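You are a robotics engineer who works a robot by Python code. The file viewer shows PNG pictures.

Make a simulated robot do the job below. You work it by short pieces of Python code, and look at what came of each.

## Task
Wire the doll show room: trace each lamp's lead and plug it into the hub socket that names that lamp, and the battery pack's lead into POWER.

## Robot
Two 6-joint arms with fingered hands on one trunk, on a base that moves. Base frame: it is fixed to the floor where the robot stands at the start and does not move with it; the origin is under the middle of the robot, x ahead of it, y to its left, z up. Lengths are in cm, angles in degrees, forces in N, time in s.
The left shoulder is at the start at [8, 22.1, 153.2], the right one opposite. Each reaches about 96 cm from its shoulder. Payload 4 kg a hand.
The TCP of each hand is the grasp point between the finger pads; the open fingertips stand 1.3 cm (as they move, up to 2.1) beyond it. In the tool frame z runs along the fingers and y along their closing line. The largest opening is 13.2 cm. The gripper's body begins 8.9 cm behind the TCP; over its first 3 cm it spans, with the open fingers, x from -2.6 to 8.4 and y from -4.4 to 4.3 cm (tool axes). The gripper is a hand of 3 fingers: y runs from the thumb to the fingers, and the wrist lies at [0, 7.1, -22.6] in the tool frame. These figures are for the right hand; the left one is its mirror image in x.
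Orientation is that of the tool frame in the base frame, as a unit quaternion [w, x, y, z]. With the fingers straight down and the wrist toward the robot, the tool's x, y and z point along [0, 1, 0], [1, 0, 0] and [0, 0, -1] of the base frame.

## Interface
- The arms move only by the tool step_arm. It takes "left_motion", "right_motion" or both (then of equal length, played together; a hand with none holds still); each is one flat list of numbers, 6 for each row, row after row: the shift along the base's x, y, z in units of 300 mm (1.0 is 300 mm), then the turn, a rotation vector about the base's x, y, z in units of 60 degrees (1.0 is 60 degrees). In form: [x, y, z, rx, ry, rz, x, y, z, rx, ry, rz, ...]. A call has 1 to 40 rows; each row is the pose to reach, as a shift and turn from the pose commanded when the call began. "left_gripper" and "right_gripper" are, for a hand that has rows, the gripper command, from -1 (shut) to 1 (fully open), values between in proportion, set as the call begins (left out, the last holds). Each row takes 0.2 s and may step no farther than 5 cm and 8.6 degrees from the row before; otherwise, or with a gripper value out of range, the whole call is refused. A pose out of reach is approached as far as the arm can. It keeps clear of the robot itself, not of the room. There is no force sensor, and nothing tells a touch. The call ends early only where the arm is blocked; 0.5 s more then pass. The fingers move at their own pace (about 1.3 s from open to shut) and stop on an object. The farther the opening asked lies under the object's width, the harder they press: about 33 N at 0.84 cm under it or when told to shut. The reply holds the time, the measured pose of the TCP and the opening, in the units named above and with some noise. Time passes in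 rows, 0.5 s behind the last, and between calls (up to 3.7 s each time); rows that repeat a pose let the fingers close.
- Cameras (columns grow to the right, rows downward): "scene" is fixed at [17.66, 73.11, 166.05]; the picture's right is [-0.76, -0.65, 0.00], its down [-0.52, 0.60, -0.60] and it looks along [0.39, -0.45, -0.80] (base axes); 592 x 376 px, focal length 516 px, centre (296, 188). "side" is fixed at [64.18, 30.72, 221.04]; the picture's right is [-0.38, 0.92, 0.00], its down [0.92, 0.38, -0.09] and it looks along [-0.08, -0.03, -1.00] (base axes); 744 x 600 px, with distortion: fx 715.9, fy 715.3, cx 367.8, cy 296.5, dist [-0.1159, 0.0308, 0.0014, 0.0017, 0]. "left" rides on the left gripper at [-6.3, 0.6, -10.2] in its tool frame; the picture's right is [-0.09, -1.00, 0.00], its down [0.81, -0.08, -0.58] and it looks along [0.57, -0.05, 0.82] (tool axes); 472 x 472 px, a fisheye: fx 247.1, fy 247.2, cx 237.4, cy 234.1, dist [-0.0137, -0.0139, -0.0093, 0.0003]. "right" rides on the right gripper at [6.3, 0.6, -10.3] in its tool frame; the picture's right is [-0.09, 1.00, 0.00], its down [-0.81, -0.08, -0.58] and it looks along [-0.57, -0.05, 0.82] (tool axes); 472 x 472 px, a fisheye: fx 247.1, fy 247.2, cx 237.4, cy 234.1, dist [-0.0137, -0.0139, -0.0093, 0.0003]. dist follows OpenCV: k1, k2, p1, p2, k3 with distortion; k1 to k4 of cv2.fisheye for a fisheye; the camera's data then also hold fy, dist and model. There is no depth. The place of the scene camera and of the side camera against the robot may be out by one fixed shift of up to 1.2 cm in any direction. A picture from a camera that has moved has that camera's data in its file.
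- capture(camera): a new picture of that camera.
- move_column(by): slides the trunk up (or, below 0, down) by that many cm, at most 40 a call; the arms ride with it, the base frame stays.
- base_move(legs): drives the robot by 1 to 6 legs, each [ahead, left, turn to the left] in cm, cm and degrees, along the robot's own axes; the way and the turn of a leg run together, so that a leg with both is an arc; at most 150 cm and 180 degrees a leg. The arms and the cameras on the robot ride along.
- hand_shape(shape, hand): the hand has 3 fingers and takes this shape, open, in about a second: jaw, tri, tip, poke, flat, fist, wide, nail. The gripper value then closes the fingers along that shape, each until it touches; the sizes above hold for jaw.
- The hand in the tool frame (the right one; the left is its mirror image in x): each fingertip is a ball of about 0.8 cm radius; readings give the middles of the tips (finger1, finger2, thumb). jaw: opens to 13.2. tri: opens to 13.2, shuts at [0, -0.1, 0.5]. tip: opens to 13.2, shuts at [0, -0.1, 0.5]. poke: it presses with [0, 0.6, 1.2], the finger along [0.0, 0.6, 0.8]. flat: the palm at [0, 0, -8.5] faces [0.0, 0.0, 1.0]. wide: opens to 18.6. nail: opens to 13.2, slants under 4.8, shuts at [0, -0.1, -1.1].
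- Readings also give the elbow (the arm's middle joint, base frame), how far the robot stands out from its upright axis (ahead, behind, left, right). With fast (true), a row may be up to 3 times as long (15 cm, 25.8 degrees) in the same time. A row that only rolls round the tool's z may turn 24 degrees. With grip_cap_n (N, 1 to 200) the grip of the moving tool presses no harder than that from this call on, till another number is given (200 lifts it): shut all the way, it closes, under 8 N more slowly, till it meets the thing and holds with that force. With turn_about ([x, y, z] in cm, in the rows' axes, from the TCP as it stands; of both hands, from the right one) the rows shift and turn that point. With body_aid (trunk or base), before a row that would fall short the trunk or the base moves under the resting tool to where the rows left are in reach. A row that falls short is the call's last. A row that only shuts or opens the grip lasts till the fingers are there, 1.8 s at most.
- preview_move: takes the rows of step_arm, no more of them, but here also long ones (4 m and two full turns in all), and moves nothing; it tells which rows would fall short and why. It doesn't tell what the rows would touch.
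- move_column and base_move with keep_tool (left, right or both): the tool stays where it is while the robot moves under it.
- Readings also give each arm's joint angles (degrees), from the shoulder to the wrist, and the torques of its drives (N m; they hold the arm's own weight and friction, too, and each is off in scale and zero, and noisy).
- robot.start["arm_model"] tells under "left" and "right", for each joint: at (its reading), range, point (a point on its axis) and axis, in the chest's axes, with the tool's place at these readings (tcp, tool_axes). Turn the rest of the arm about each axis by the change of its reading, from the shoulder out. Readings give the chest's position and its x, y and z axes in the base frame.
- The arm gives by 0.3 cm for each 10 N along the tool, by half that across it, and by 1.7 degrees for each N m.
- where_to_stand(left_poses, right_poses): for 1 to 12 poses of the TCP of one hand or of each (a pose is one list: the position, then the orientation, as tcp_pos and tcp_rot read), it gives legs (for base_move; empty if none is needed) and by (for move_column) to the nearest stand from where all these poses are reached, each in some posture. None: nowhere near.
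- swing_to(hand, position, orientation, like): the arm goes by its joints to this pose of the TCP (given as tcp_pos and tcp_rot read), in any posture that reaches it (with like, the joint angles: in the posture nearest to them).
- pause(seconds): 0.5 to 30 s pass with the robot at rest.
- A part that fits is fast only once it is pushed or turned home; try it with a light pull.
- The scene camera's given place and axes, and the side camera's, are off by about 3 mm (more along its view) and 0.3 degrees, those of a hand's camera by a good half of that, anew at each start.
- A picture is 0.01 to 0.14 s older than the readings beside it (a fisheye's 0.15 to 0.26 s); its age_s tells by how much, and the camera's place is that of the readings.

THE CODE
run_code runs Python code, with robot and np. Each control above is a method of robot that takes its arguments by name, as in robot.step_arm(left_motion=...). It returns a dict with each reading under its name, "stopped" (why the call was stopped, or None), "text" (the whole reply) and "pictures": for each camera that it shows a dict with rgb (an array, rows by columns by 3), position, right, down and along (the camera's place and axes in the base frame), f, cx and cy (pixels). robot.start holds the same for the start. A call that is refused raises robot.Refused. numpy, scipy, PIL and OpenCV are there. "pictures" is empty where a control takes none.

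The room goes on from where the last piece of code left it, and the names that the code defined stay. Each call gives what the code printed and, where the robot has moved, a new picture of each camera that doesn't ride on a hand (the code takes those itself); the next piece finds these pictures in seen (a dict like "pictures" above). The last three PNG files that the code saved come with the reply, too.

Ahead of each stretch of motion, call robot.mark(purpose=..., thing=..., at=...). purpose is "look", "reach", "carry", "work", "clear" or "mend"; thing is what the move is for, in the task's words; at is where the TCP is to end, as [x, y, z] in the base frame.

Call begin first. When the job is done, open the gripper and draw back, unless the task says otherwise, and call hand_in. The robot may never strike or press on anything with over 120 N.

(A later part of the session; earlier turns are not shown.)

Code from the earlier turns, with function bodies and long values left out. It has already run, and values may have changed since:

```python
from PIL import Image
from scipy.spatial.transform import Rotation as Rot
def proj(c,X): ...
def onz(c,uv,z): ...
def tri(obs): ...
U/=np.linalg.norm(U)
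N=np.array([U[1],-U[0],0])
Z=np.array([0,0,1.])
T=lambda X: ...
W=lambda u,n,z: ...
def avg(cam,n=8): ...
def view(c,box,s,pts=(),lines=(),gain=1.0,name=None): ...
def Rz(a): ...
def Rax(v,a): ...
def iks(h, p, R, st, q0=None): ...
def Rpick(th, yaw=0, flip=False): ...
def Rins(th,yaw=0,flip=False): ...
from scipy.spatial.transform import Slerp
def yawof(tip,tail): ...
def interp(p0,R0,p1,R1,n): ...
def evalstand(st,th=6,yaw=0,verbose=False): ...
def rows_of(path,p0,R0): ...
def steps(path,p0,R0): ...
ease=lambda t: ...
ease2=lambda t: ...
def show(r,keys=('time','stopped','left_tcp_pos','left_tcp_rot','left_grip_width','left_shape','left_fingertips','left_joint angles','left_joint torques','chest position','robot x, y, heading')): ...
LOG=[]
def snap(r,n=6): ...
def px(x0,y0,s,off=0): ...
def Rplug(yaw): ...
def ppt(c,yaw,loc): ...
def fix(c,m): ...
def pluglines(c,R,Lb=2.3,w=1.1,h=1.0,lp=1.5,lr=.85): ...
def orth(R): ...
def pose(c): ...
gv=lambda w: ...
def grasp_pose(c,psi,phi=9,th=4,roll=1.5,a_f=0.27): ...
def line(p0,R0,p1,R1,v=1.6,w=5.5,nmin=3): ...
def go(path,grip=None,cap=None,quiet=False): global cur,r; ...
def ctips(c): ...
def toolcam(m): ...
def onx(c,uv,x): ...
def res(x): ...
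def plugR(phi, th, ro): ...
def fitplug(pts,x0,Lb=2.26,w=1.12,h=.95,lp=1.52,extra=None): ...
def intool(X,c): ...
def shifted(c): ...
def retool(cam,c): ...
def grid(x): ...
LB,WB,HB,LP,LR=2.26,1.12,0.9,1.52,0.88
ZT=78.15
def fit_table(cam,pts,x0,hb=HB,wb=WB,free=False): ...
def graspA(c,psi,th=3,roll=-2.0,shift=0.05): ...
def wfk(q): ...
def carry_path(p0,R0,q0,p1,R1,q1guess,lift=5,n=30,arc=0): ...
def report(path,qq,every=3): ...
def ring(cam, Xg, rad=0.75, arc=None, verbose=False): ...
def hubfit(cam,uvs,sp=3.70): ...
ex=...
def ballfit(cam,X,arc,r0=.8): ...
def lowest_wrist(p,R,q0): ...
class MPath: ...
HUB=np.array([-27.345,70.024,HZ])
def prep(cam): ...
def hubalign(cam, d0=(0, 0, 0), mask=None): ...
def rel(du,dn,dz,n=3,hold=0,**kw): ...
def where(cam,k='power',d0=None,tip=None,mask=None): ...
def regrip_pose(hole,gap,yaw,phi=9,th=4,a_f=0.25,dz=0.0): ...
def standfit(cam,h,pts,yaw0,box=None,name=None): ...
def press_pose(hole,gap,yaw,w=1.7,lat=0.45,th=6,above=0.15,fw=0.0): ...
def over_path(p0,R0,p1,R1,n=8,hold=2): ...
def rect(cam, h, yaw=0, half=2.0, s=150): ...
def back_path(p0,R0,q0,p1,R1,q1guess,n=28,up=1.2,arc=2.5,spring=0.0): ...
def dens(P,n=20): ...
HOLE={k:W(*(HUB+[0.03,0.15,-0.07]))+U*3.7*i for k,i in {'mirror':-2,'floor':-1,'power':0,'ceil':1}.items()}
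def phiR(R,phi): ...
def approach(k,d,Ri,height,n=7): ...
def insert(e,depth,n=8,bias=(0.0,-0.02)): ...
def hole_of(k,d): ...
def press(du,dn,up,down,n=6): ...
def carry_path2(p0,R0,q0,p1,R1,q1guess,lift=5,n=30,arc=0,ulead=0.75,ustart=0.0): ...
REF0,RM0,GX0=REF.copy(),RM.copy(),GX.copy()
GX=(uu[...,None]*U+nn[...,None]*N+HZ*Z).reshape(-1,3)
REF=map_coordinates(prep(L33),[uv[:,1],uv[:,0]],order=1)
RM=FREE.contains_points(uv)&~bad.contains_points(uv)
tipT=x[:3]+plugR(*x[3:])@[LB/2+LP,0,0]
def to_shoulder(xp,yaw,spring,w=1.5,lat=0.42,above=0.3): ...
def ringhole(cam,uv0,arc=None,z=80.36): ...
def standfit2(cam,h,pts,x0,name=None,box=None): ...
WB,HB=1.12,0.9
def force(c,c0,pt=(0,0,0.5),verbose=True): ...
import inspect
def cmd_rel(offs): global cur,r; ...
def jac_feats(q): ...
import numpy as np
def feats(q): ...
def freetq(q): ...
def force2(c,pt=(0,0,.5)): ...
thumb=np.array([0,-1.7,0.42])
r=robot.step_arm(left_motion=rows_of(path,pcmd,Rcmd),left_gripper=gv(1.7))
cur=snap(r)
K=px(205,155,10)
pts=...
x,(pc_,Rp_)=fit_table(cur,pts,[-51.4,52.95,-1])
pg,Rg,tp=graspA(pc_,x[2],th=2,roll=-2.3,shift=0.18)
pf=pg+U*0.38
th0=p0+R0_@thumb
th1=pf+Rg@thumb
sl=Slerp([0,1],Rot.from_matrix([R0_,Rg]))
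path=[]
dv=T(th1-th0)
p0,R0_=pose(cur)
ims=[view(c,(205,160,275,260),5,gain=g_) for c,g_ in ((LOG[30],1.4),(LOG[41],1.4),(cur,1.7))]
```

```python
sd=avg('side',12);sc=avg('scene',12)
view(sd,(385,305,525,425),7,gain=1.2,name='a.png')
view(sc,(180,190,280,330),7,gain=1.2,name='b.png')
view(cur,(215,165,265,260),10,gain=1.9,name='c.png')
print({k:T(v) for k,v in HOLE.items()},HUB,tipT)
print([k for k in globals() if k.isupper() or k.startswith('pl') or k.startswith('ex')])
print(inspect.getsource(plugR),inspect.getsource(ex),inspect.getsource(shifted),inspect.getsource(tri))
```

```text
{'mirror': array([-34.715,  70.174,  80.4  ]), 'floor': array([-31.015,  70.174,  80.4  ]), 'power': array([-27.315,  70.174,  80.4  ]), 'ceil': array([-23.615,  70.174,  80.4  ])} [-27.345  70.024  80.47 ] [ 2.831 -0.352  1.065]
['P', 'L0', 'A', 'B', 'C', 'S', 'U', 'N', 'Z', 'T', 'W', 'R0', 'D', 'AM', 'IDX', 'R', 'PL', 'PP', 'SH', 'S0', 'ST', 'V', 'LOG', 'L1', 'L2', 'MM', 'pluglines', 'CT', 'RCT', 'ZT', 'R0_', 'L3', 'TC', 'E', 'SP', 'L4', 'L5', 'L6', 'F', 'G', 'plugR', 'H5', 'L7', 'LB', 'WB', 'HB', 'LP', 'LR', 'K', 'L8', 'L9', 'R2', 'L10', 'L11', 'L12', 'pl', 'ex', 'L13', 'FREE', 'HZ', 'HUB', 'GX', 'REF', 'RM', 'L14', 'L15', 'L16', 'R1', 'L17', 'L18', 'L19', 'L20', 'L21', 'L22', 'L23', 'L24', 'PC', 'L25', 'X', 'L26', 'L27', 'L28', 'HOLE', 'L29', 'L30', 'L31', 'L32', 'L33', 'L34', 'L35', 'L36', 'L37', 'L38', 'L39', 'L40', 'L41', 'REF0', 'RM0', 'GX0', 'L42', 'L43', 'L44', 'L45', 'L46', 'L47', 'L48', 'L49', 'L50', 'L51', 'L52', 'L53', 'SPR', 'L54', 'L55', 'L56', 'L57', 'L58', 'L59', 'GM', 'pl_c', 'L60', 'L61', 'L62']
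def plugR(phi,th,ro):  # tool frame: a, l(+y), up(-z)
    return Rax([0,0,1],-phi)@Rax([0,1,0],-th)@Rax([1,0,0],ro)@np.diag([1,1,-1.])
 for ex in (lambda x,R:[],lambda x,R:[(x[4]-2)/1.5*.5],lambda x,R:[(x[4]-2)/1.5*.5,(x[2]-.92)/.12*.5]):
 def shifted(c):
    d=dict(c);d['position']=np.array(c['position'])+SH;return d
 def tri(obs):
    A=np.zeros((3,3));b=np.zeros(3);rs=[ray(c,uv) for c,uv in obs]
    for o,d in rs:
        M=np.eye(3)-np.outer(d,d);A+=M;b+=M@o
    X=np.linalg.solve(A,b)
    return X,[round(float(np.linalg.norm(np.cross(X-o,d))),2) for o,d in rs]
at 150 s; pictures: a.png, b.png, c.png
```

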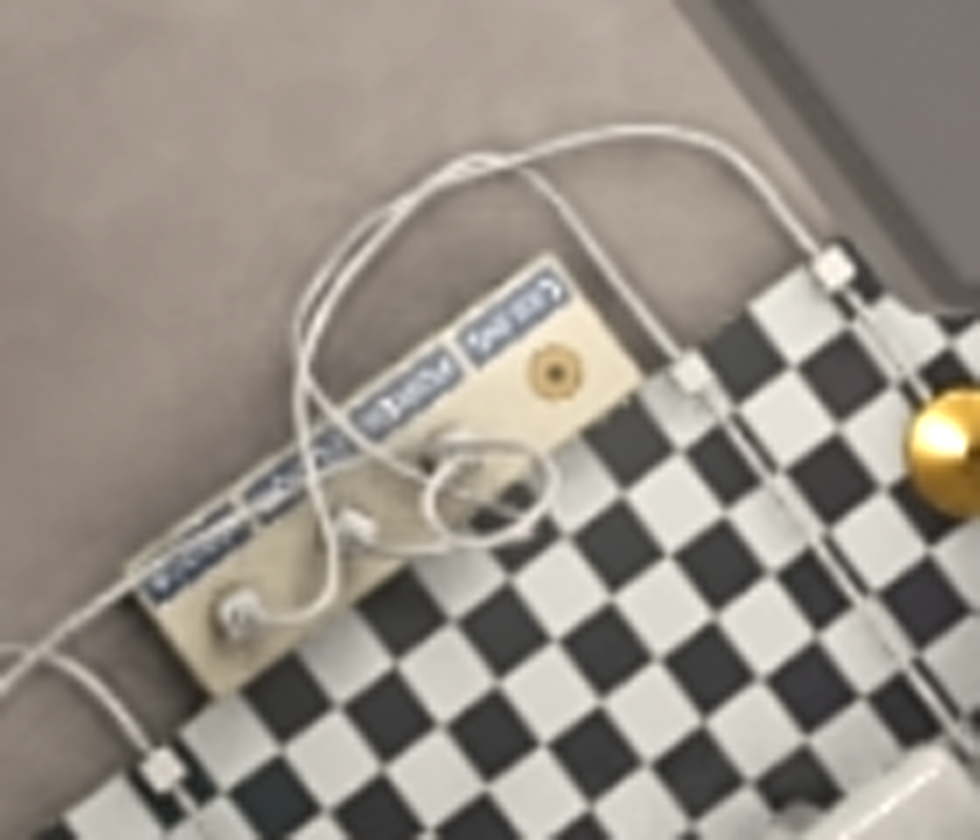

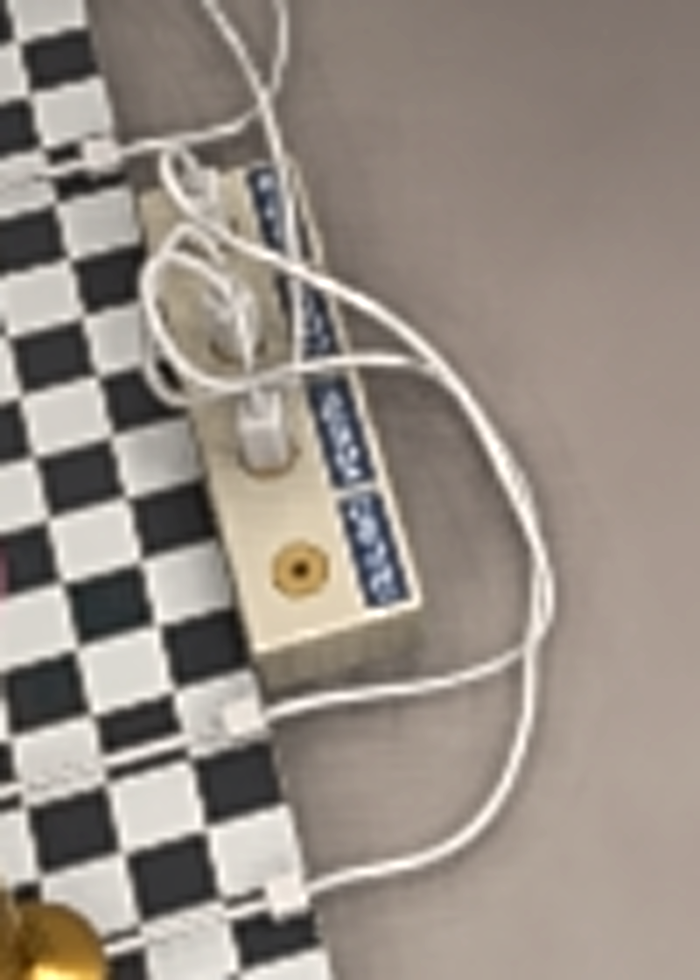

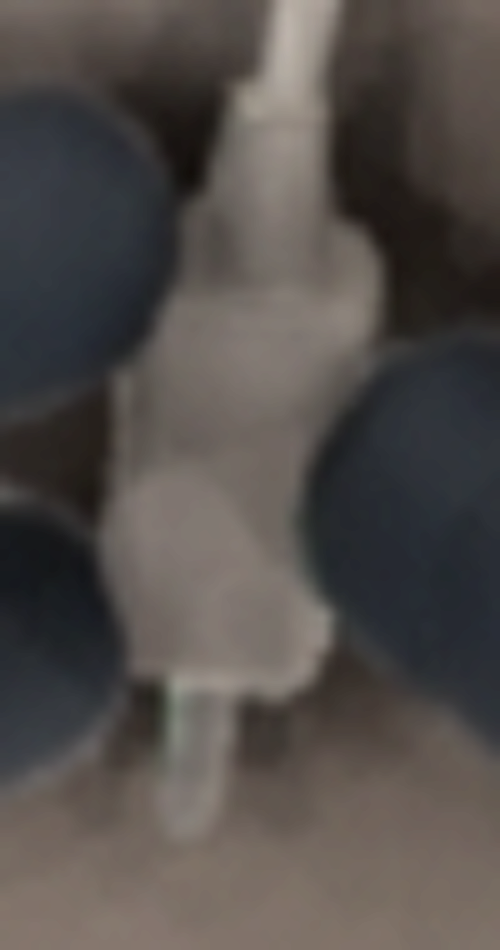

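```python
Ks=px(385,305,7);Kc_=px(180,190,7)
X,e=tri([(sd,Ks(556,373)),(sc,Kc_(300,570))]);print('hole',T(X),e);off=HOLE['ceil']-X
side_m=[(240,612),(290,620),(335,580),(315,490),(300,400),(330,300),(400,212),(480,160),(540,180),(620,285),(690,372)]
scene_m=[(190,180),(170,155),(185,205),(260,255),(340,290),(420,350),(500,460),(550,580),(530,650),(420,690),(240,715)]
side_f=[(425,480),(370,450),(320,400),(298,335),(340,250),(400,205),(500,168),(640,130),(740,165),(835,268)]
scene_f=[(150,300),(180,370),(240,385),(330,362),(420,360),(470,410),(530,530),(535,640),(505,790),(430,865),(285,895)]
def densify(P,n=15):
    P=np.array(P,float);return np.vstack([np.linspace(a_,b_,n,endpoint=False) for a_,b_ in zip(P,P[1:])])
LEADS={}
for nm,sp_,cp in (('mirror',side_m,scene_m),('floor',side_f,scene_f)):
    D_=densify(cp);out=[]
    for uv in sp_:
        best=[]
        for w_ in D_:
            X,e=tri([(sd,Ks(*uv)),(sc,Kc_(*w_))]);X=X+off
            if 77.8<X[2]<92: best.append((e[0],T(X)))
        best.sort(key=lambda z:z[0])
        print(nm,uv,[(b_[0],b_[1].round(1)) for b_ in best[:2]])
K=px(215,165,10)
pl=[((LB/2,-WB/2,HB/2),K(315,703)),((-LB/2,-WB/2,HB/2),K(385,305)),((-LB/2,-WB/2,-HB/2),K(370,232)),((LB/2+LP,0,0),K(186,840)),((LB/2,0,HB/2),K(205,688)),((-LB/2-LR,0,0),K(283,95))]
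xp,sd_,fun=fitplug(pl,[0.2,0,0.9,0,2,0],h=0.9,extra=lambda x,R:[(x[4]-2)/1.5*.5,(x[2]-.92)/.12*.5,x[5]/10*.5])
print(xp,sd_,fun.round(1));tipT=xp[:3]+plugR(*xp[3:])@[LB/2+LP,0,0];print(tipT)
```

```text
hole [-24.003  70.53   81.55 ] [0.15, 0.15]
mirror (240, 612) [(0.03, array([-34.6,  70.1,  80.8])), (0.03, array([-34.6,  70. ,  80.6]))]
mirror (290, 620) [(0.0, array([-33.8,  70.7,  85.1])), (0.0, array([-33.8,  70.8,  83.8]))]
mirror (335, 580) [(0.03, array([-32.2,  70.6,  85.1])), (0.03, array([-32.2,  70.5,  85. ]))]
mirror (315, 490) [(0.02, array([-31.1,  68.5,  83. ])), (0.04, array([-31.1,  68.4,  82.9]))]
mirror (300, 400) [(0.0, array([-29.8,  66.4,  81. ])), (0.06, array([-29.8,  66.3,  80.8]))]
mirror (330, 300) [(0.03, array([-27.3,  64.8,  79. ])), (0.03, array([-27.3,  64.7,  78.6]))]
mirror (400, 212) [(0.08, array([-24.2,  64. ,  78. ])), (0.12, array([-24.2,  64.1,  78.3]))]
mirror (480, 160) [(0.04, array([-21.7,  64.1,  79.8])), (0.07, array([-21.6,  64.1,  79.6]))]
mirror (540, 180) [(0.02, array([-21.6,  65.1,  87.1])), (0.03, array([-20.5,  65.5,  78.5]))]
mirror (620, 285) [(0.04, array([-20.5,  69.3,  78.6])), (0.11, array([-20.4,  69.2,  78.6]))]
mirror (690, 372) [(0.05, array([-20.5,  72.4,  79.5])), (0.1, array([-20.4,  72.2,  79.5]))]
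floor (425, 480) [(0.02, array([-28.4,  70.1,  82.2])), (0.06, array([-28.4,  70. ,  82.3]))]
floor (370, 450) [(0.01, array([-29.1,  68.6,  81.1])), (0.07, array([-29.1,  68.5,  81.2]))]
floor (320, 400) [(0.02, array([-29.3,  66.7,  80.1])), (0.06, array([-29.3,  66.8,  80.2]))]
floor (298, 335) [(0.01, array([-28.6,  65. ,  78.5])), (0.03, array([-28.6,  65. ,  78.6]))]
floor (340, 250) [(0.32, array([-26.2,  64.1,  78.2])), (0.37, array([-26.3,  64.1,  78.6]))]
floor (400, 205) [(0.17, array([-24.1,  63.9,  78.2])), (0.18, array([-24. ,  64. ,  77.8]))]
floor (500, 168) [(0.02, array([-21.7,  64.5,  82.6])), (0.02, array([-21.7,  64.5,  82.3]))]
floor (640, 130) [(0.0, array([-19.2,  65.5,  91. ])), (0.0, array([-17.7,  66. ,  80.6]))]
floor (740, 165) [(0.02, array([-15.7,  68.6,  78.7])), (0.05, array([-15.7,  68.5,  78.9]))]
floor (835, 268) [(0.03, array([-15.4,  72.5,  79.5])), (0.09, array([-15.4,  72.3,  79.5]))]
[ 0.009 -0.033  0.822 -1.157  1.836  0.631] [0.048 0.013 0.085 0.401 0.837 1.729] [ 0.1 -1.  -0.6  0.9  0.2 -0.1 -0.3  0.8  0.5 -0.5  0.1 -0.1 -0.1 -0.4  0. ]
[2.657 0.021 0.907]
at 150 s; pictures: none, as the robot has not moved
```

```python
REF1,RM1,GX1=REF,RM,GX
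REF,RM,GX=REF0,RM0,GX0
p0,R0_=pose(cur)
Rh=phiR(Rins(6,-11),1.0);ph=HOLE['ceil']+Z*2.6-N*0.6-Rh@tipT
path,qq=carry_path2(p0,R0_,r['left_joint angles'],ph,Rh,[-8,-6,0,82,110,-30,-25],lift=5,n=32,arc=1,ulead=0.85,ustart=0.0)
path=[(p+U*0.8*min(1,(i+1)/4)*max(0,1-i/14),R) for i,(p,R) in enumerate(path)]
report(path,qq,2);print(steps(path,p0,R0_))
print('knuckle u',[T(p+R@[0,-5.25,-4.7])[0].round(1) for p,R in path[:10]])
print('pin tip',[T(p+R@tipT).round(1) for p,R in path[::4]])
pi_=HOLE['ceil']-Z*1.05-Rh@tipT;print(lowest_wrist(pi_,Rh,qq[-1]))
pv=robot.preview_move(left_motion=rows_of(path,p0,R0_));print(pv['text'][:300])
```

```text
0 [-50.8  53.   80.5] [-39.  27.  65.  26. -65. 137.] wrist [-44.6  53.9 103.4]
2 [-50.4  53.1  82.1] [-38.  27.  69.  26. -67. 138.] wrist [-44.1  53.9 105. ]
4 [-49.6  53.7  83.8] [-37.  25.  74.  28. -69. 134.] wrist [-42.3  54.2 106.3]
6 [-48.5  54.5  85. ] [-35.  22.  80.  31. -70. 128.] wrist [-39.9  54.4 107. ]
8 [-46.8  55.5  85.2] [-32.  18.  85.  35. -70. 120.] wrist [-36.5  54.6 106.6]
10 [-44.5  56.7  85.5] [-29.  13.  90.  40. -69. 111.] wrist [-32.4  54.5 105.8]
12 [-41.6  58.   85.8] [-24.   7.  95.  46. -67.  99.] wrist [-27.7  54.2 104.6]
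14 [-38.3  59.3  86. ] [-19.   2.  99.  52. -65.  87.] wrist [-22.9  53.6 103. ]
16 [-34.8  60.8  86.1] [-14.  -3. 101.  58. -63.  73.] wrist [-18.2  52.7 101.1]
18 [-31.4  62.2  86.2] [ -9.  -7. 102.  65. -60.  58.] wrist [-14.3  51.7  98.9]
20 [-28.3  63.5  86.2] [ -5. -10. 101.  71. -57.  44.] wrist [-11.4  50.6  96.6]
22 [-25.9  64.9  86.2] [ -2. -11.  98.  77. -53.  30.] wrist [-9.6 49.7 94.4]
24 [-24.1  66.1  86.1] [ -1. -12.  96.  83. -49.  18.] wrist [-8.9 49.  92.4]
26 [-23.6  67.1  86. ] [ -3. -12.  93.  89. -42.   7.] wrist [-9.6 48.6 90.8]
28 [-23.6  68.   85.9] [ -5. -11.  90.  95. -36.  -2.] wrist [-10.9  48.3  89.5]
30 [-23.6  68.7  85.8] [ -7. -10.  87. 100. -32. -11.] wrist [-11.9  48.3  88.5]
31 [-23.6  68.9  85.7] [ -8. -10.  86. 103. -30. -14.] wrist [-12.3  48.3  88.2]
max dq [2.704 2.717 3.036 3.331 3.498 7.296]
(np.float64(1.9048716797557952), np.float64(4.537002271750119))
knuckle u [np.float64(-56.3), np.float64(-56.1), np.float64(-55.8), np.float64(-55.3), np.float64(-54.8), np.float64(-54.2), np.float64(-53.4), np.float64(-52.4), np.float64(-51.2), np.float64(-49.8)]
pin tip [array([-50.7,  50.3,  79.7]), array([-49.4,  51. ,  82.9]), array([-46.4,  53. ,  84. ]), array([-41.3,  55.8,  84. ]), array([-34.7,  59.1,  83.8]), array([-28.6,  62.7,  83.6]), array([-24.4,  65.9,  83.3]), array([-23.7,  68.4,  83.1])]
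(array([-11.818,  49.808,  78.917]), array([ -7.,  -7.,  77., 112., -33., -26.]))
every row is in reach
left fingertips at the last pose, as now bent (base frame): [[55.3, 48.2, 86.7], [55.1, 48.1, 84.3], [56.9, 46.4, 85.5]]
at 150 s; pictures: scene, side
```

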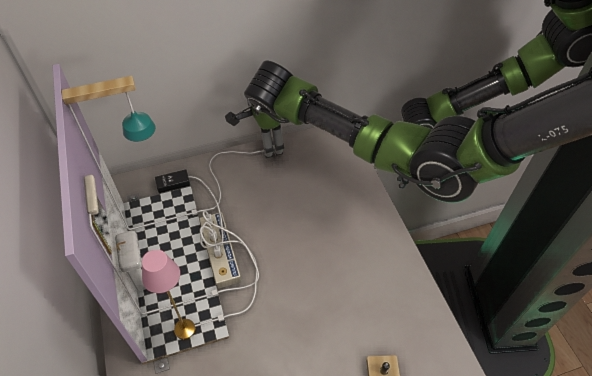

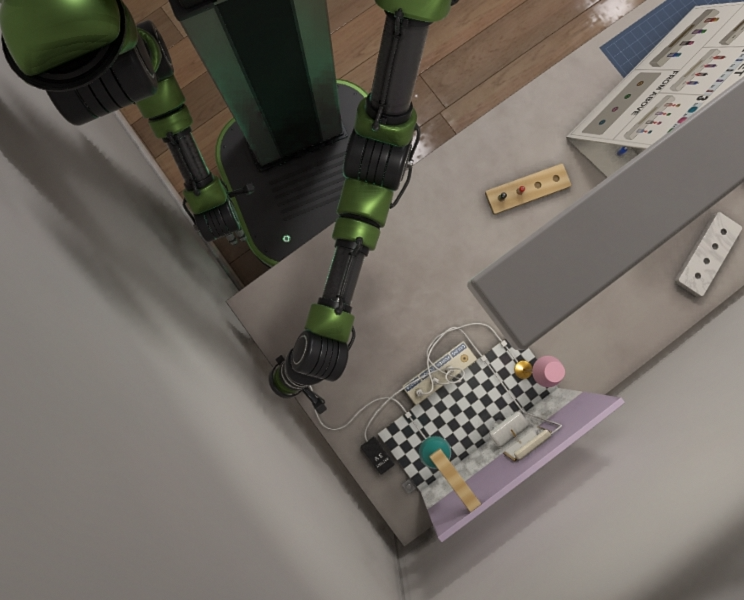

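```python
for uv in [(490,195),(497,212),(570,180),(562,165),(570,138),(610,175)]: print(uv,T(onz(sd,uv,ZT+1)).round(1))
_,_,ps,ax=wfk(qq[-1]);print([T(x).round(1) for x in ps])
_,_,ps2,ax=wfk(np.array(LOG[13]['r']['left_joint angles']));print([T(x).round(1) for x in ps2])
for z in (100,120,140,160): print(z,[T(onz(sd,uv,z)).round(1) for uv in [(470,285),(520,345)]],[np.round(proj(sc,onz(sd,uv,z))) for uv in [(470,285),(520,345)]])
view(sd,(0,0,744,600),1.5,lines=[(a_,b_) for a_,b_ in zip(ps,list(ps[1:])+[ph])],name='a.png')
```

```text
(490, 195) [ 0.4 47.5 79.2]
(497, 212) [-0.6 51.1 79.2]
(570, 180) [15.6 54.7 79.2]
(562, 165) [16.2 51.3 79.2]
(570, 138) [21.2 47.8 79.2]
(610, 175) [23.1 58.8 79.2]
[array([ -1.4,  20.5, 147.7]), array([ -1.4,  20.5, 137.3]), array([ -0.7,  18.7, 126.2]), array([-0.4, 18.1, 99.7]), array([-4. , 27.2, 93.5]), array([-12.3,  48.3,  88.2]), array([-17.8,  52.6,  87.6])]
[array([ -1.4,  20.5, 147.7]), array([ -1.4,  20.5, 137.3]), array([ -0.6,  19.2, 126.2]), array([-0.7, 19.4, 99.7]), array([-5.5, 27.9, 93.4]), array([-16.5,  47.6,  87.8]), array([-21.9,  52.1,  87.5])]
100 [array([-17.7,  59.7, 100. ]), array([-17. ,  72.9, 100. ])] [array([289., 229.]), array([204., 256.])]
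120 [array([-21.2,  59.6, 120. ]), array([-20.7,  70.7, 120. ])] [array([279., 119.]), array([192., 143.])]
140 [array([-24.8,  59.6, 140. ]), array([-24.3,  68.4, 140. ])] [array([264., -52.]), array([174., -34.])]
160 [array([-28.3,  59.5, 160. ]), array([-28. ,  66.2, 160. ])] [array([ 236., -355.]), array([ 141., -349.])]
at 150 s; pictures: a.png
```

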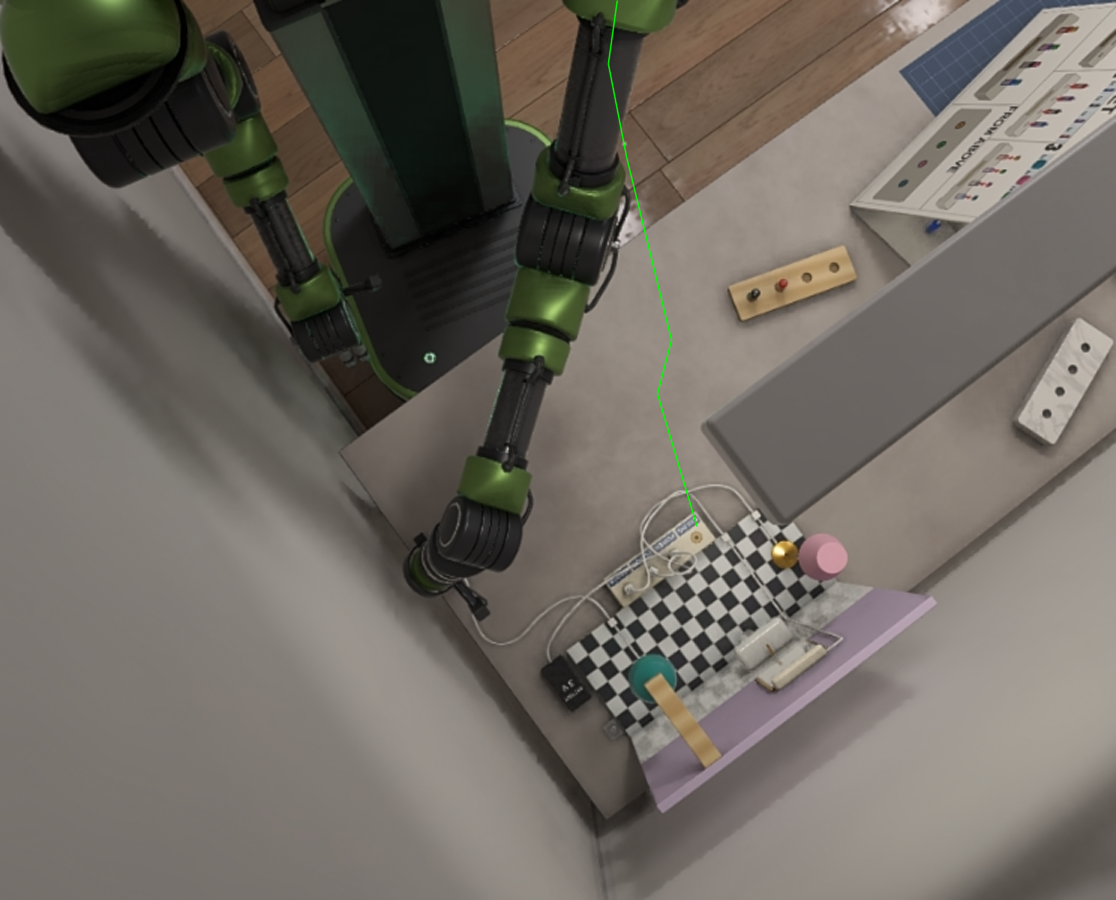

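```python
robot.mark(purpose='carry',thing="ceiling lamp's plug to the CEILING socket",at=list(map(float,pi_)))
go(path);L63=cur
force2(cur)
view(cur,(215,165,265,260),10,gain=1.3,name='a.png')
view(cur,(0,0,472,472),2,gain=1.2,name='b.png')
```

```text
t 156.5 stopped None tcp [-23.463  68.897  85.553] err [ 0.099 -0.051 -0.183] rot err [ 0.052  0.065 -0.065] read [-23.46   68.955  85.58 ]
 w 0.9 [[-1.15, 1.0, 0.52], [1.2, 1.12, 0.56], [0.06, -1.33, 0.38]] q [-7.5, -9.9, 0.0, 86.4, 103.1, -30.5, -15.0] tq [-0.81, 5.85, 0.16, 7.2, 0.44, -0.22, -0.1] chest z 137.45
F on hand (u,n,z) [ 1.1 -0.3  0.5] resid [ 0.43 -0.12  0.31  0.15 -0.08  0.09]
at 157 s; pictures: scene, side, a.png, b.png
```

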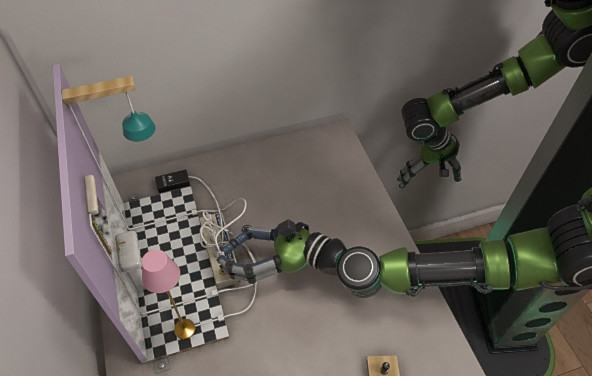

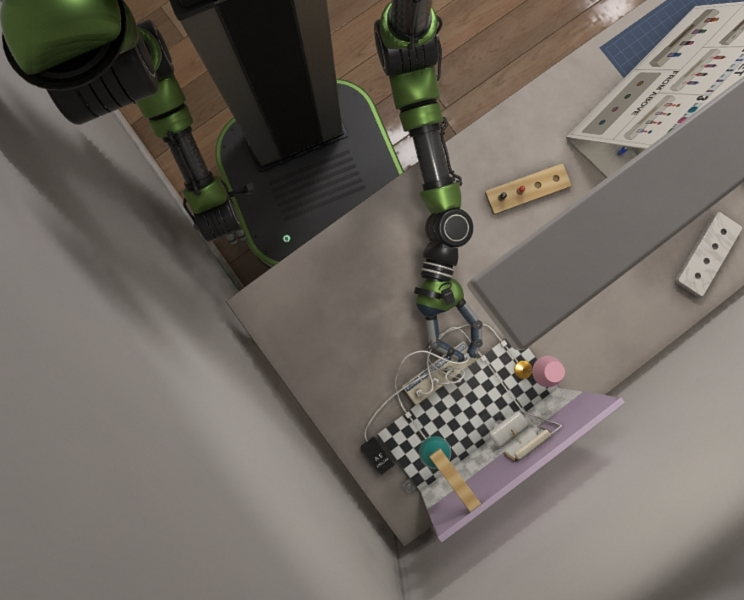

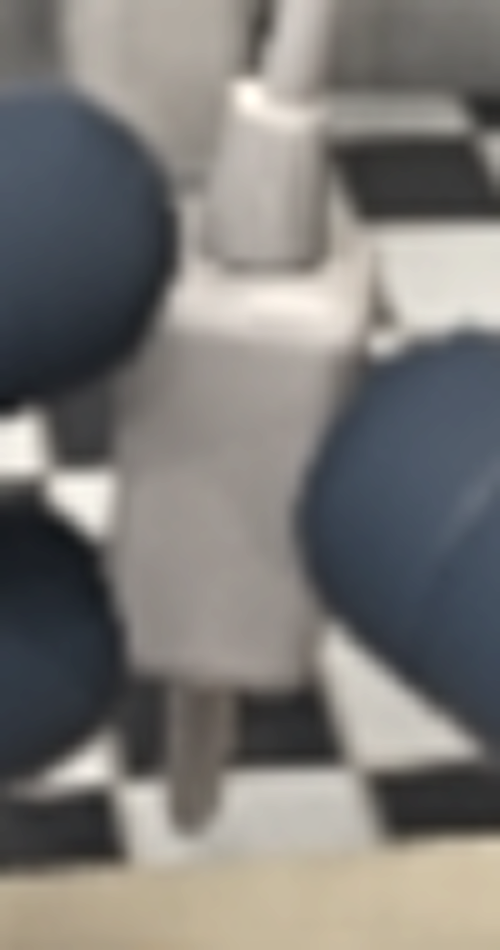

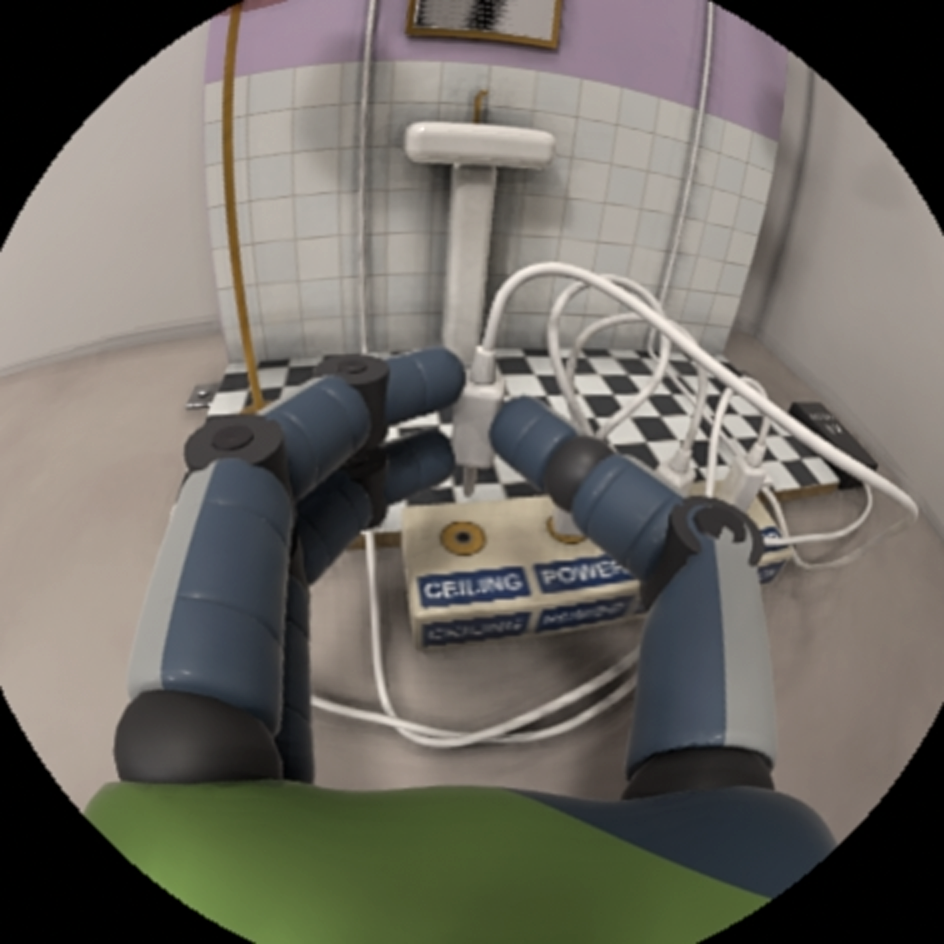

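```python
K=px(215,165,10)
pl=[((LB/2,-WB/2,HB/2),K(315,700)),((-LB/2,-WB/2,HB/2),K(383,312)),((LB/2+LP,0,0),K(190,835)),((LB/2,0,HB/2),K(208,688)),((-LB/2-LR,0,0),K(285,95))]
xp2,sd_,fun=fitplug(pl,xp,h=0.9,extra=lambda x,R:[(x[4]-2)/1.5*.5,(x[2]-.92)/.06*.5,x[5]/3*.5])
print(xp2,sd_,fun.round(1));tipT=xp2[:3]+plugR(*xp2[3:])@[LB/2+LP,0,0];print(tipT)
e,d=where(cur,'ceil',(0,0,0))
h=ringhole(cur,(231.5,268.5),z=T(hole_of('ceil',d))[2]);print(T(h),T(hole_of('ceil',d)))
p,R=pose(cur);print('axis',T(R@plugR(*xp2[3:])[:,0]))
for i in (13,31,43): print(i,T(pose(LOG[i])[1][:,2]),T(pose(LOG[i+1])[1][:,2]))
```

```text
[ 0.041 -0.052  0.886 -1.025  2.333  1.884] [0.035 0.015 0.055 0.399 0.729 1.991] [ 0.2 -0.8 -0.4  0.5 -0.3  0.8  0.4 -0.7  0.1  0.2  0.1 -0.3  0.3]
[ 2.689 -0.004  0.994]
align [-0.014  0.073 -0.053] 8762 rms 0.05 of 0.196
tip-hole [ 0.106 -0.496  2.359] tip px [233.215 248.836] hole px [231.253 268.888]
48 [-23.648  70.12   80.417] 0.6953542834629032 0.012565885367979533
[-23.648  70.12   80.417] [-23.659  70.097  80.417]
axis [ 0.048 -0.056 -0.997]
13 [-0.174  0.983 -0.054] [-0.173  0.978 -0.12 ]
31 [-0.134  0.985 -0.112] [-0.123  0.986 -0.116]
43 [-0.214  0.971 -0.104] [-0.151  0.984 -0.096]
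at 157 s; pictures: none, as the robot has not moved
```

```python
Ri=phiR(Rins(6,-11),-1.5);print(T(Ri@plugR(*xp2[3:])[:,0]))
pi_=hole_of('ceil',d)-Z*1.05-Ri@tipT;print(lowest_wrist(pi_,Ri,r['left_joint angles']))
approach('ceil',d,Ri,0.5);L64=cur
e,d=where(cur,'ceil',d)
view(cur,(205,185,265,275),10,gain=1.3,name='a.png')
```

```text
[ 0.004 -0.064 -0.998]
(array([-11.788,  49.384,  78.623]), array([ -7.,  -7.,  76., 115., -34., -27.]))
t 158.7 stopped None tcp [-23.462  69.48   83.572] err [-0.012  0.063 -0.122] rot err [-0.013 -0.176  0.35 ] read [-23.499  69.433  83.76 ]
 w 0.98 [[-1.15, 1.0, 0.52], [1.2, 1.12, 0.56], [0.06, -1.33, 0.38]] q [-7.5, -7.8, 0.0, 80.3, 112.7, -32.1, -23.2] tq [-0.56, 6.24, 0.13, 6.73, 0.29, -0.45, -0.12] chest z 137.45
align [ 0.057  0.015 -0.16 ] 5644 rms 0.067 of 0.217
tip-hole [-0.086  0.126  0.486] tip px [233.215 248.836] hole px [231.225 256.262]
at 159 s; pictures: scene, side, a.png
```

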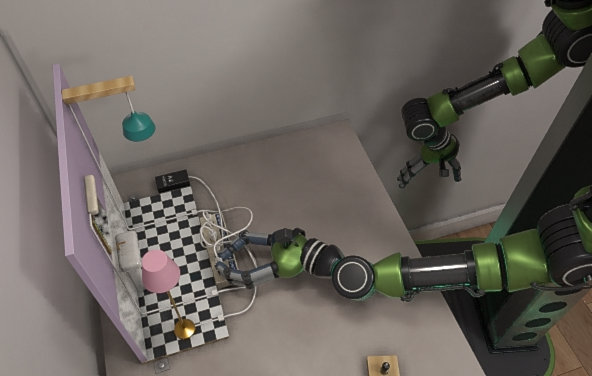

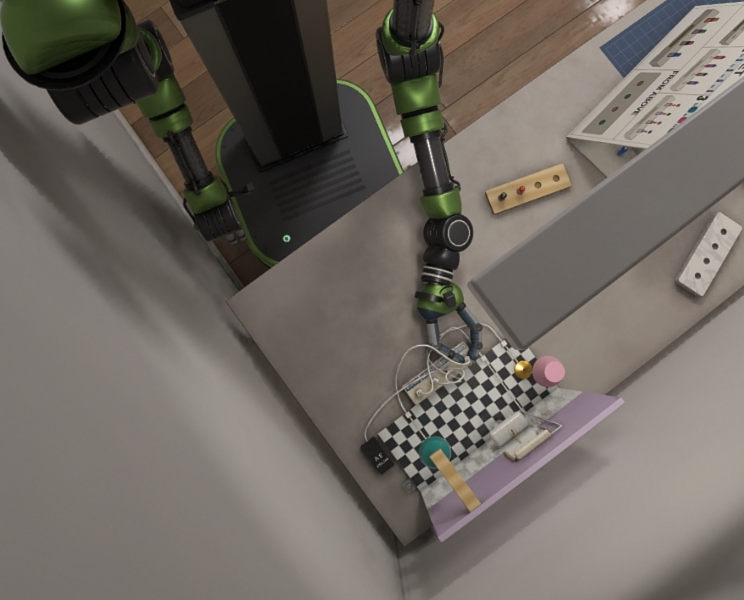

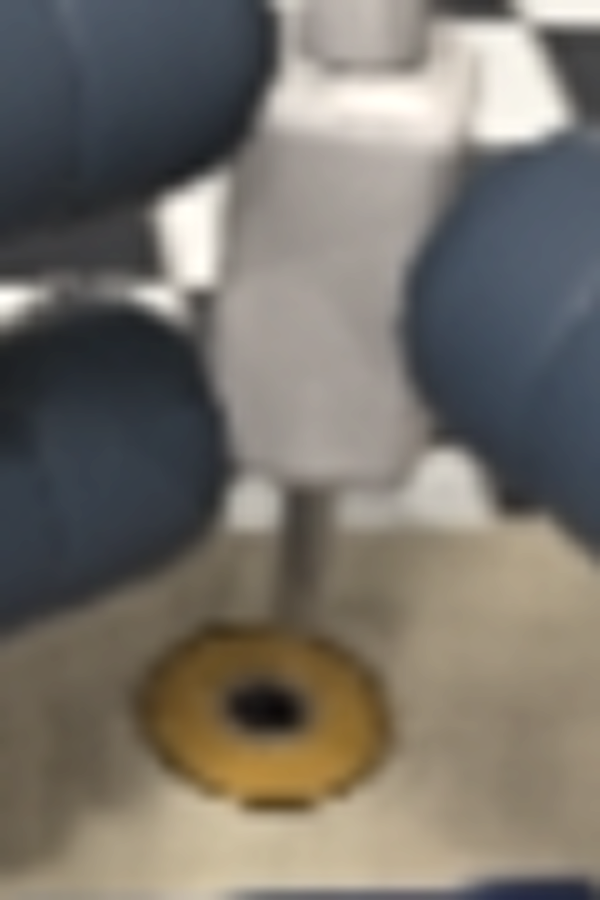

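```python
c0=cur
robot.mark(purpose='work',thing="ceiling lamp's plug into the CEILING socket",at=list(map(float,pi_)))
insert(np.array([-0.10,0.11,0.486]),0.85);L65=cur
force(cur,c0)
e,d=where(cur,'ceil',d)
view(cur,(205,175,265,265),10,gain=1.3,name='a.png')
```

```text
t 160.8 stopped None tcp [-23.336  69.456  82.386] err [0.026 0.106 0.15 ] rot err [ 0.118 -0.004 -0.165] read [-23.333  69.322  82.53 ]
 w 0.99 [[-1.15, 1.0, 0.52], [1.2, 1.12, 0.56], [0.06, -1.33, 0.38]] q [-7.4, -7.2, 0.0, 77.4, 116.0, -33.1, -27.3] tq [-0.86, 4.82, 0.32, 5.38, 0.2, -0.19, 0.16] chest z 137.45
F on hand (u,n,z) [ 0.5 -0.2  2.8] resid [-0.1  -0.1   0.13  0.    0.02  0.02]
align [ 0.099  0.079 -0.091] 2282 rms 0.09 of 0.259
tip-hole [-0.001  0.043 -0.768] tip px [233.215 248.836] hole px [234.816 239.55 ]
at 161 s; pictures: scene, side, a.png
```

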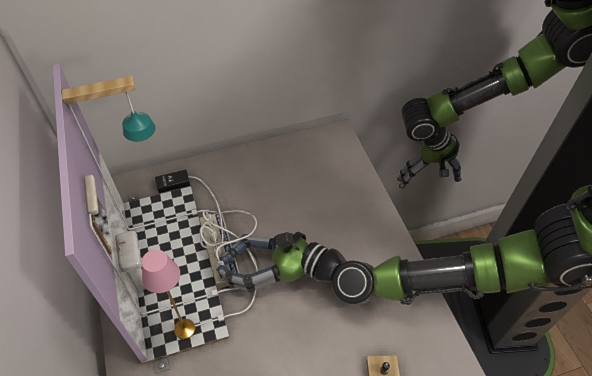

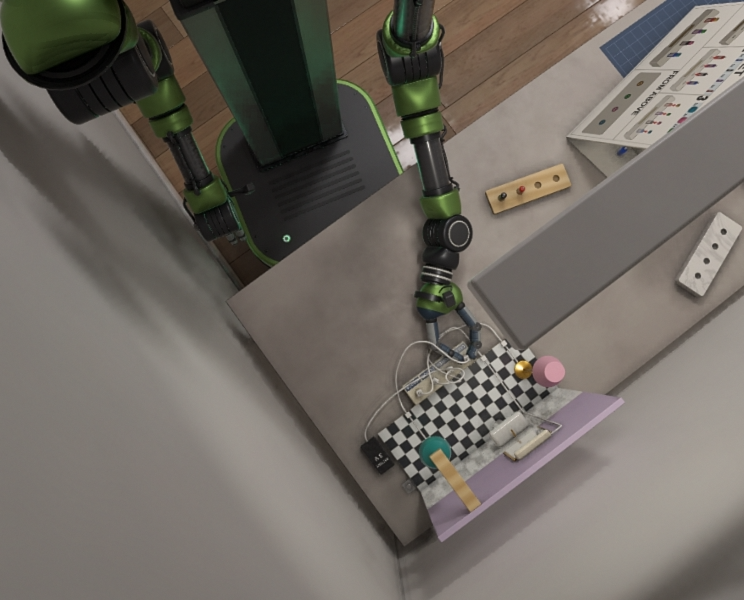

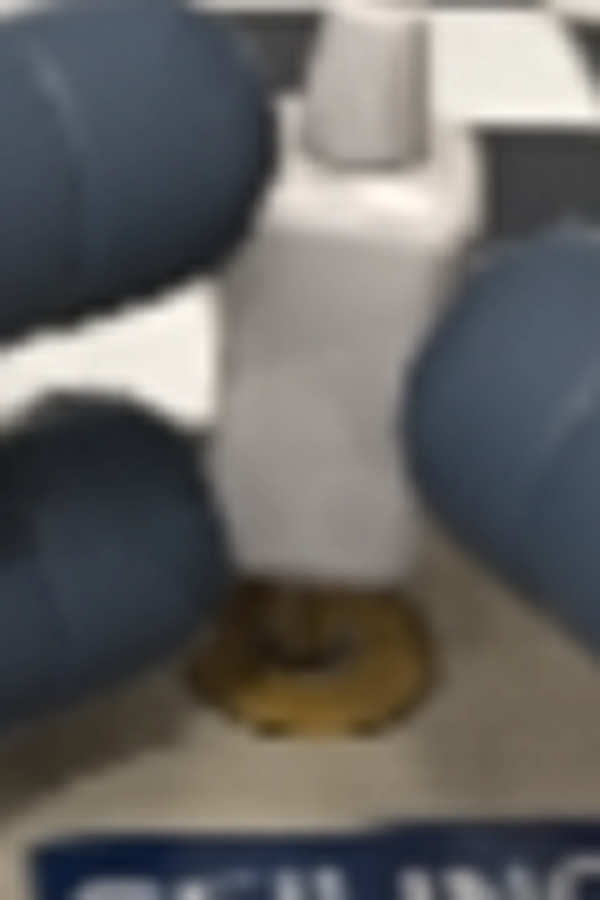

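```python
sd=avg('side',12);sc=avg('scene',12)
view(sd,(385,305,505,425),8,gain=1.2,name='a.png')
view(sc,(185,190,295,300),8,gain=1.2,name='b.png')
view(cur,(200,90,472,330),4,gain=1.1,name='c.png')
```

```text
at 161 s; pictures: a.png, b.png, c.png
```

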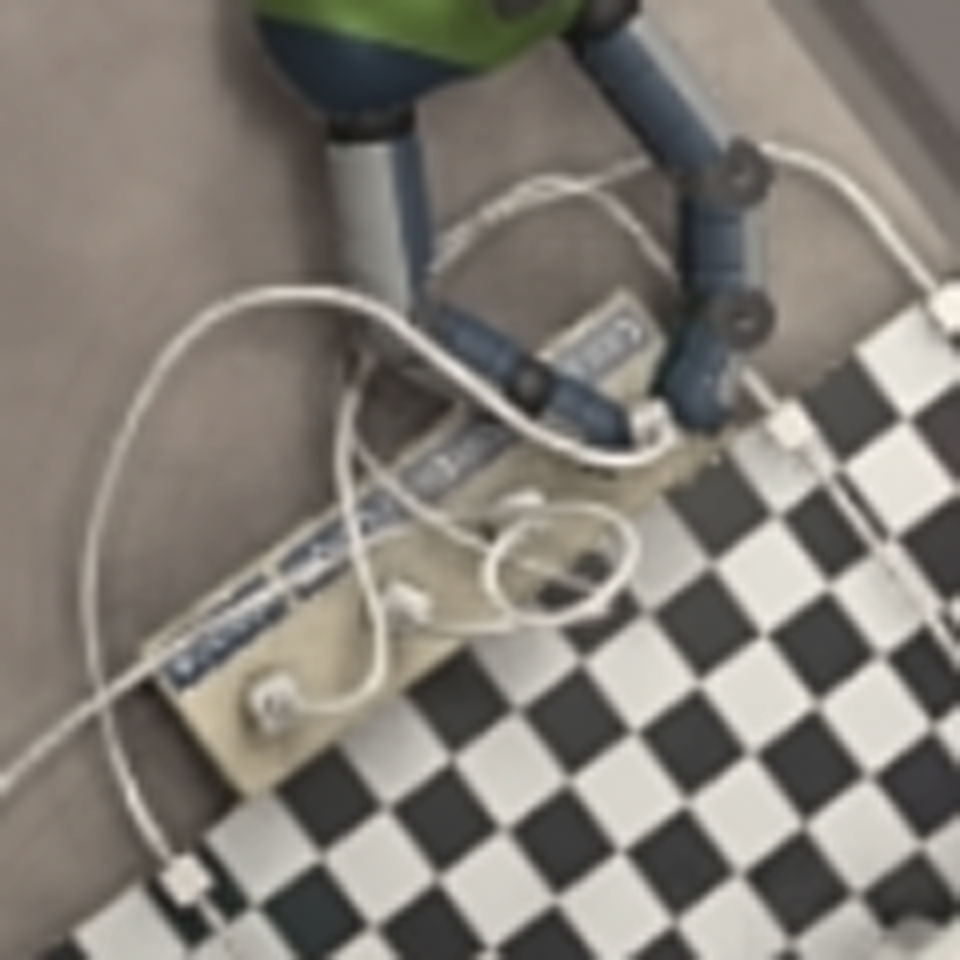

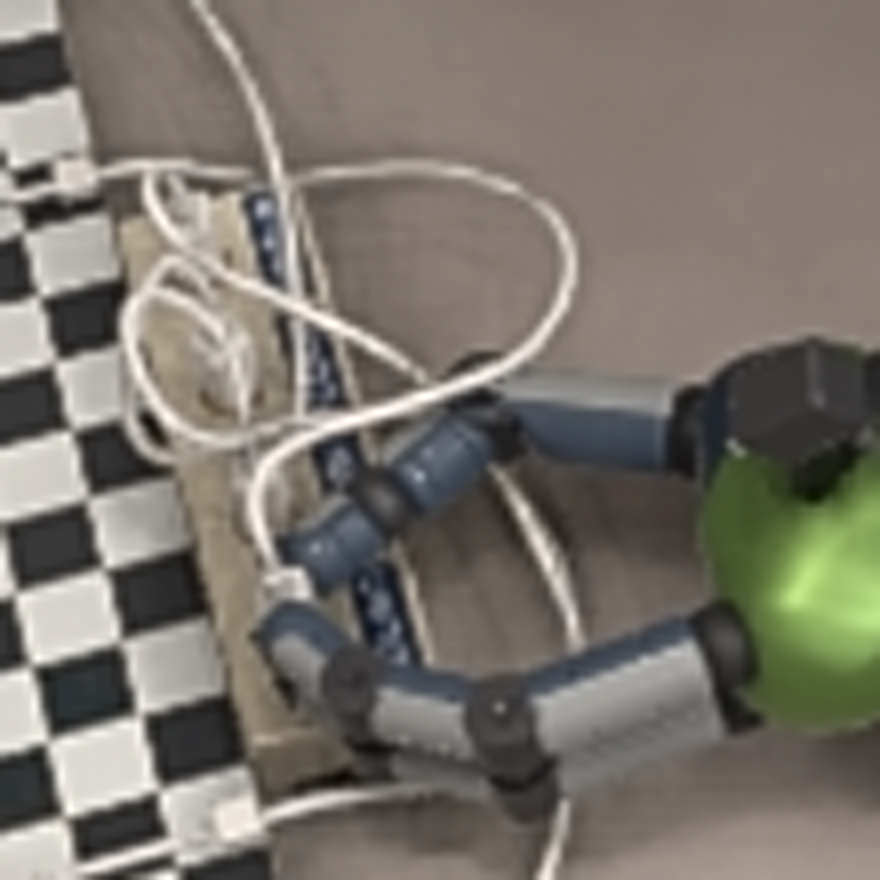

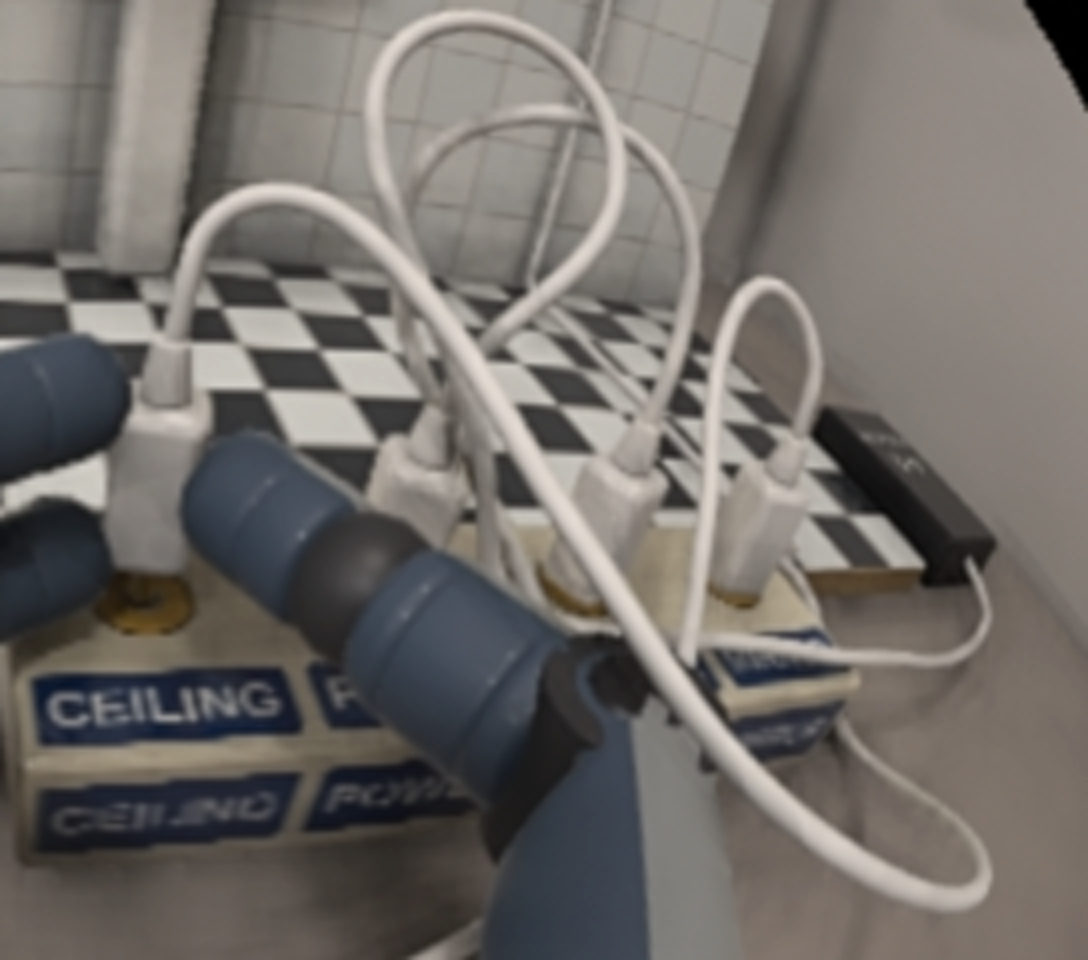

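```python
h=hole_of('ceil',d)
print('finger-hole',T(ctips(cur)[1]-h))
pA,RA=pose(cur)
pcmd=pA-Z*0.15
r=robot.step_arm(left_motion=rows_of([(pcmd-Z*0.1,RA),(pcmd-Z*0.2,RA),(pcmd-Z*0.2,RA)],pcmd,RA));cur=snap(r);L66=cur
force(cur,c0);e,d=where(cur,'ceil',d)
pcmd=pcmd-Z*0.2
fT=np.array([1.19,1.61,0.48])
R1=phiR(Rins(6,-11),-5)
f0=pcmd+RA@fT; f1=h+W(0.55,0.0,4.3)
sl=Slerp([0,1],Rot.from_matrix([RA,R1]));dv=T(f1-f0);print(dv)
path=[(pcmd,RA),(pcmd+Z*0.2,RA)]
for t in np.linspace(0,1,11)[1:]:
    sz=0.2/dv[2]+(1-0.2/dv[2])*ease2(min(1,t/0.8));sx=ease(np.clip((t-0.55)/0.45,0,1));R=sl(ease(np.clip((t-0.3)/0.7,0,1))).as_matrix()
    path.append((f0+W(dv[0]*sx,dv[1]*sx,dv[2]*sz+0.12*np.sin(np.pi*t)**2)-R@fT,R))
for p,R in path: print(T(p+R@fT-h).round(2),T(p+R@[0,-1.7,.42]-h).round(2))
```

```text
finger-hole [ 1.196 -0.018  0.726]
F on hand (u,n,z) [ 0.7 -1.1  4.8] resid [ 0.13  0.16 -0.21  0.11 -0.05 -0.01]
align [-0.046  0.004 -0.05 ] 2100 rms 0.094 of 0.259
tip-hole [-0.017  0.023 -0.84 ] tip px [233.215 248.836] hole px [234.643 238.341]
[-1.142  0.005  3.919]
[ 1.69 -0.    0.38] [-1.54 -0.55  1.66]
[ 1.69 -0.    0.58] [-1.54 -0.55  1.86]
[ 1.69 -0.    0.9 ] [-1.54 -0.55  2.18]
[ 1.69 -0.    1.38] [-1.54 -0.55  2.66]
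[ 1.69 -0.    1.95] [-1.54 -0.55  3.22]
[ 1.69 -0.    2.55] [-1.53 -0.55  3.84]
[ 1.69 -0.    3.13] [-1.52 -0.55  4.45]
[ 1.65 -0.    3.65] [-1.55 -0.54  5.01]
[ 1.4  -0.    4.07] [-1.79 -0.53  5.46]
[ 1.03 -0.    4.34] [-2.14 -0.52  5.78]
[ 0.69 -0.    4.31] [-2.46 -0.52  5.77]
[0.55 0.   4.3 ] [-2.6  -0.52  5.77]
at 162 s; pictures: scene, side
```

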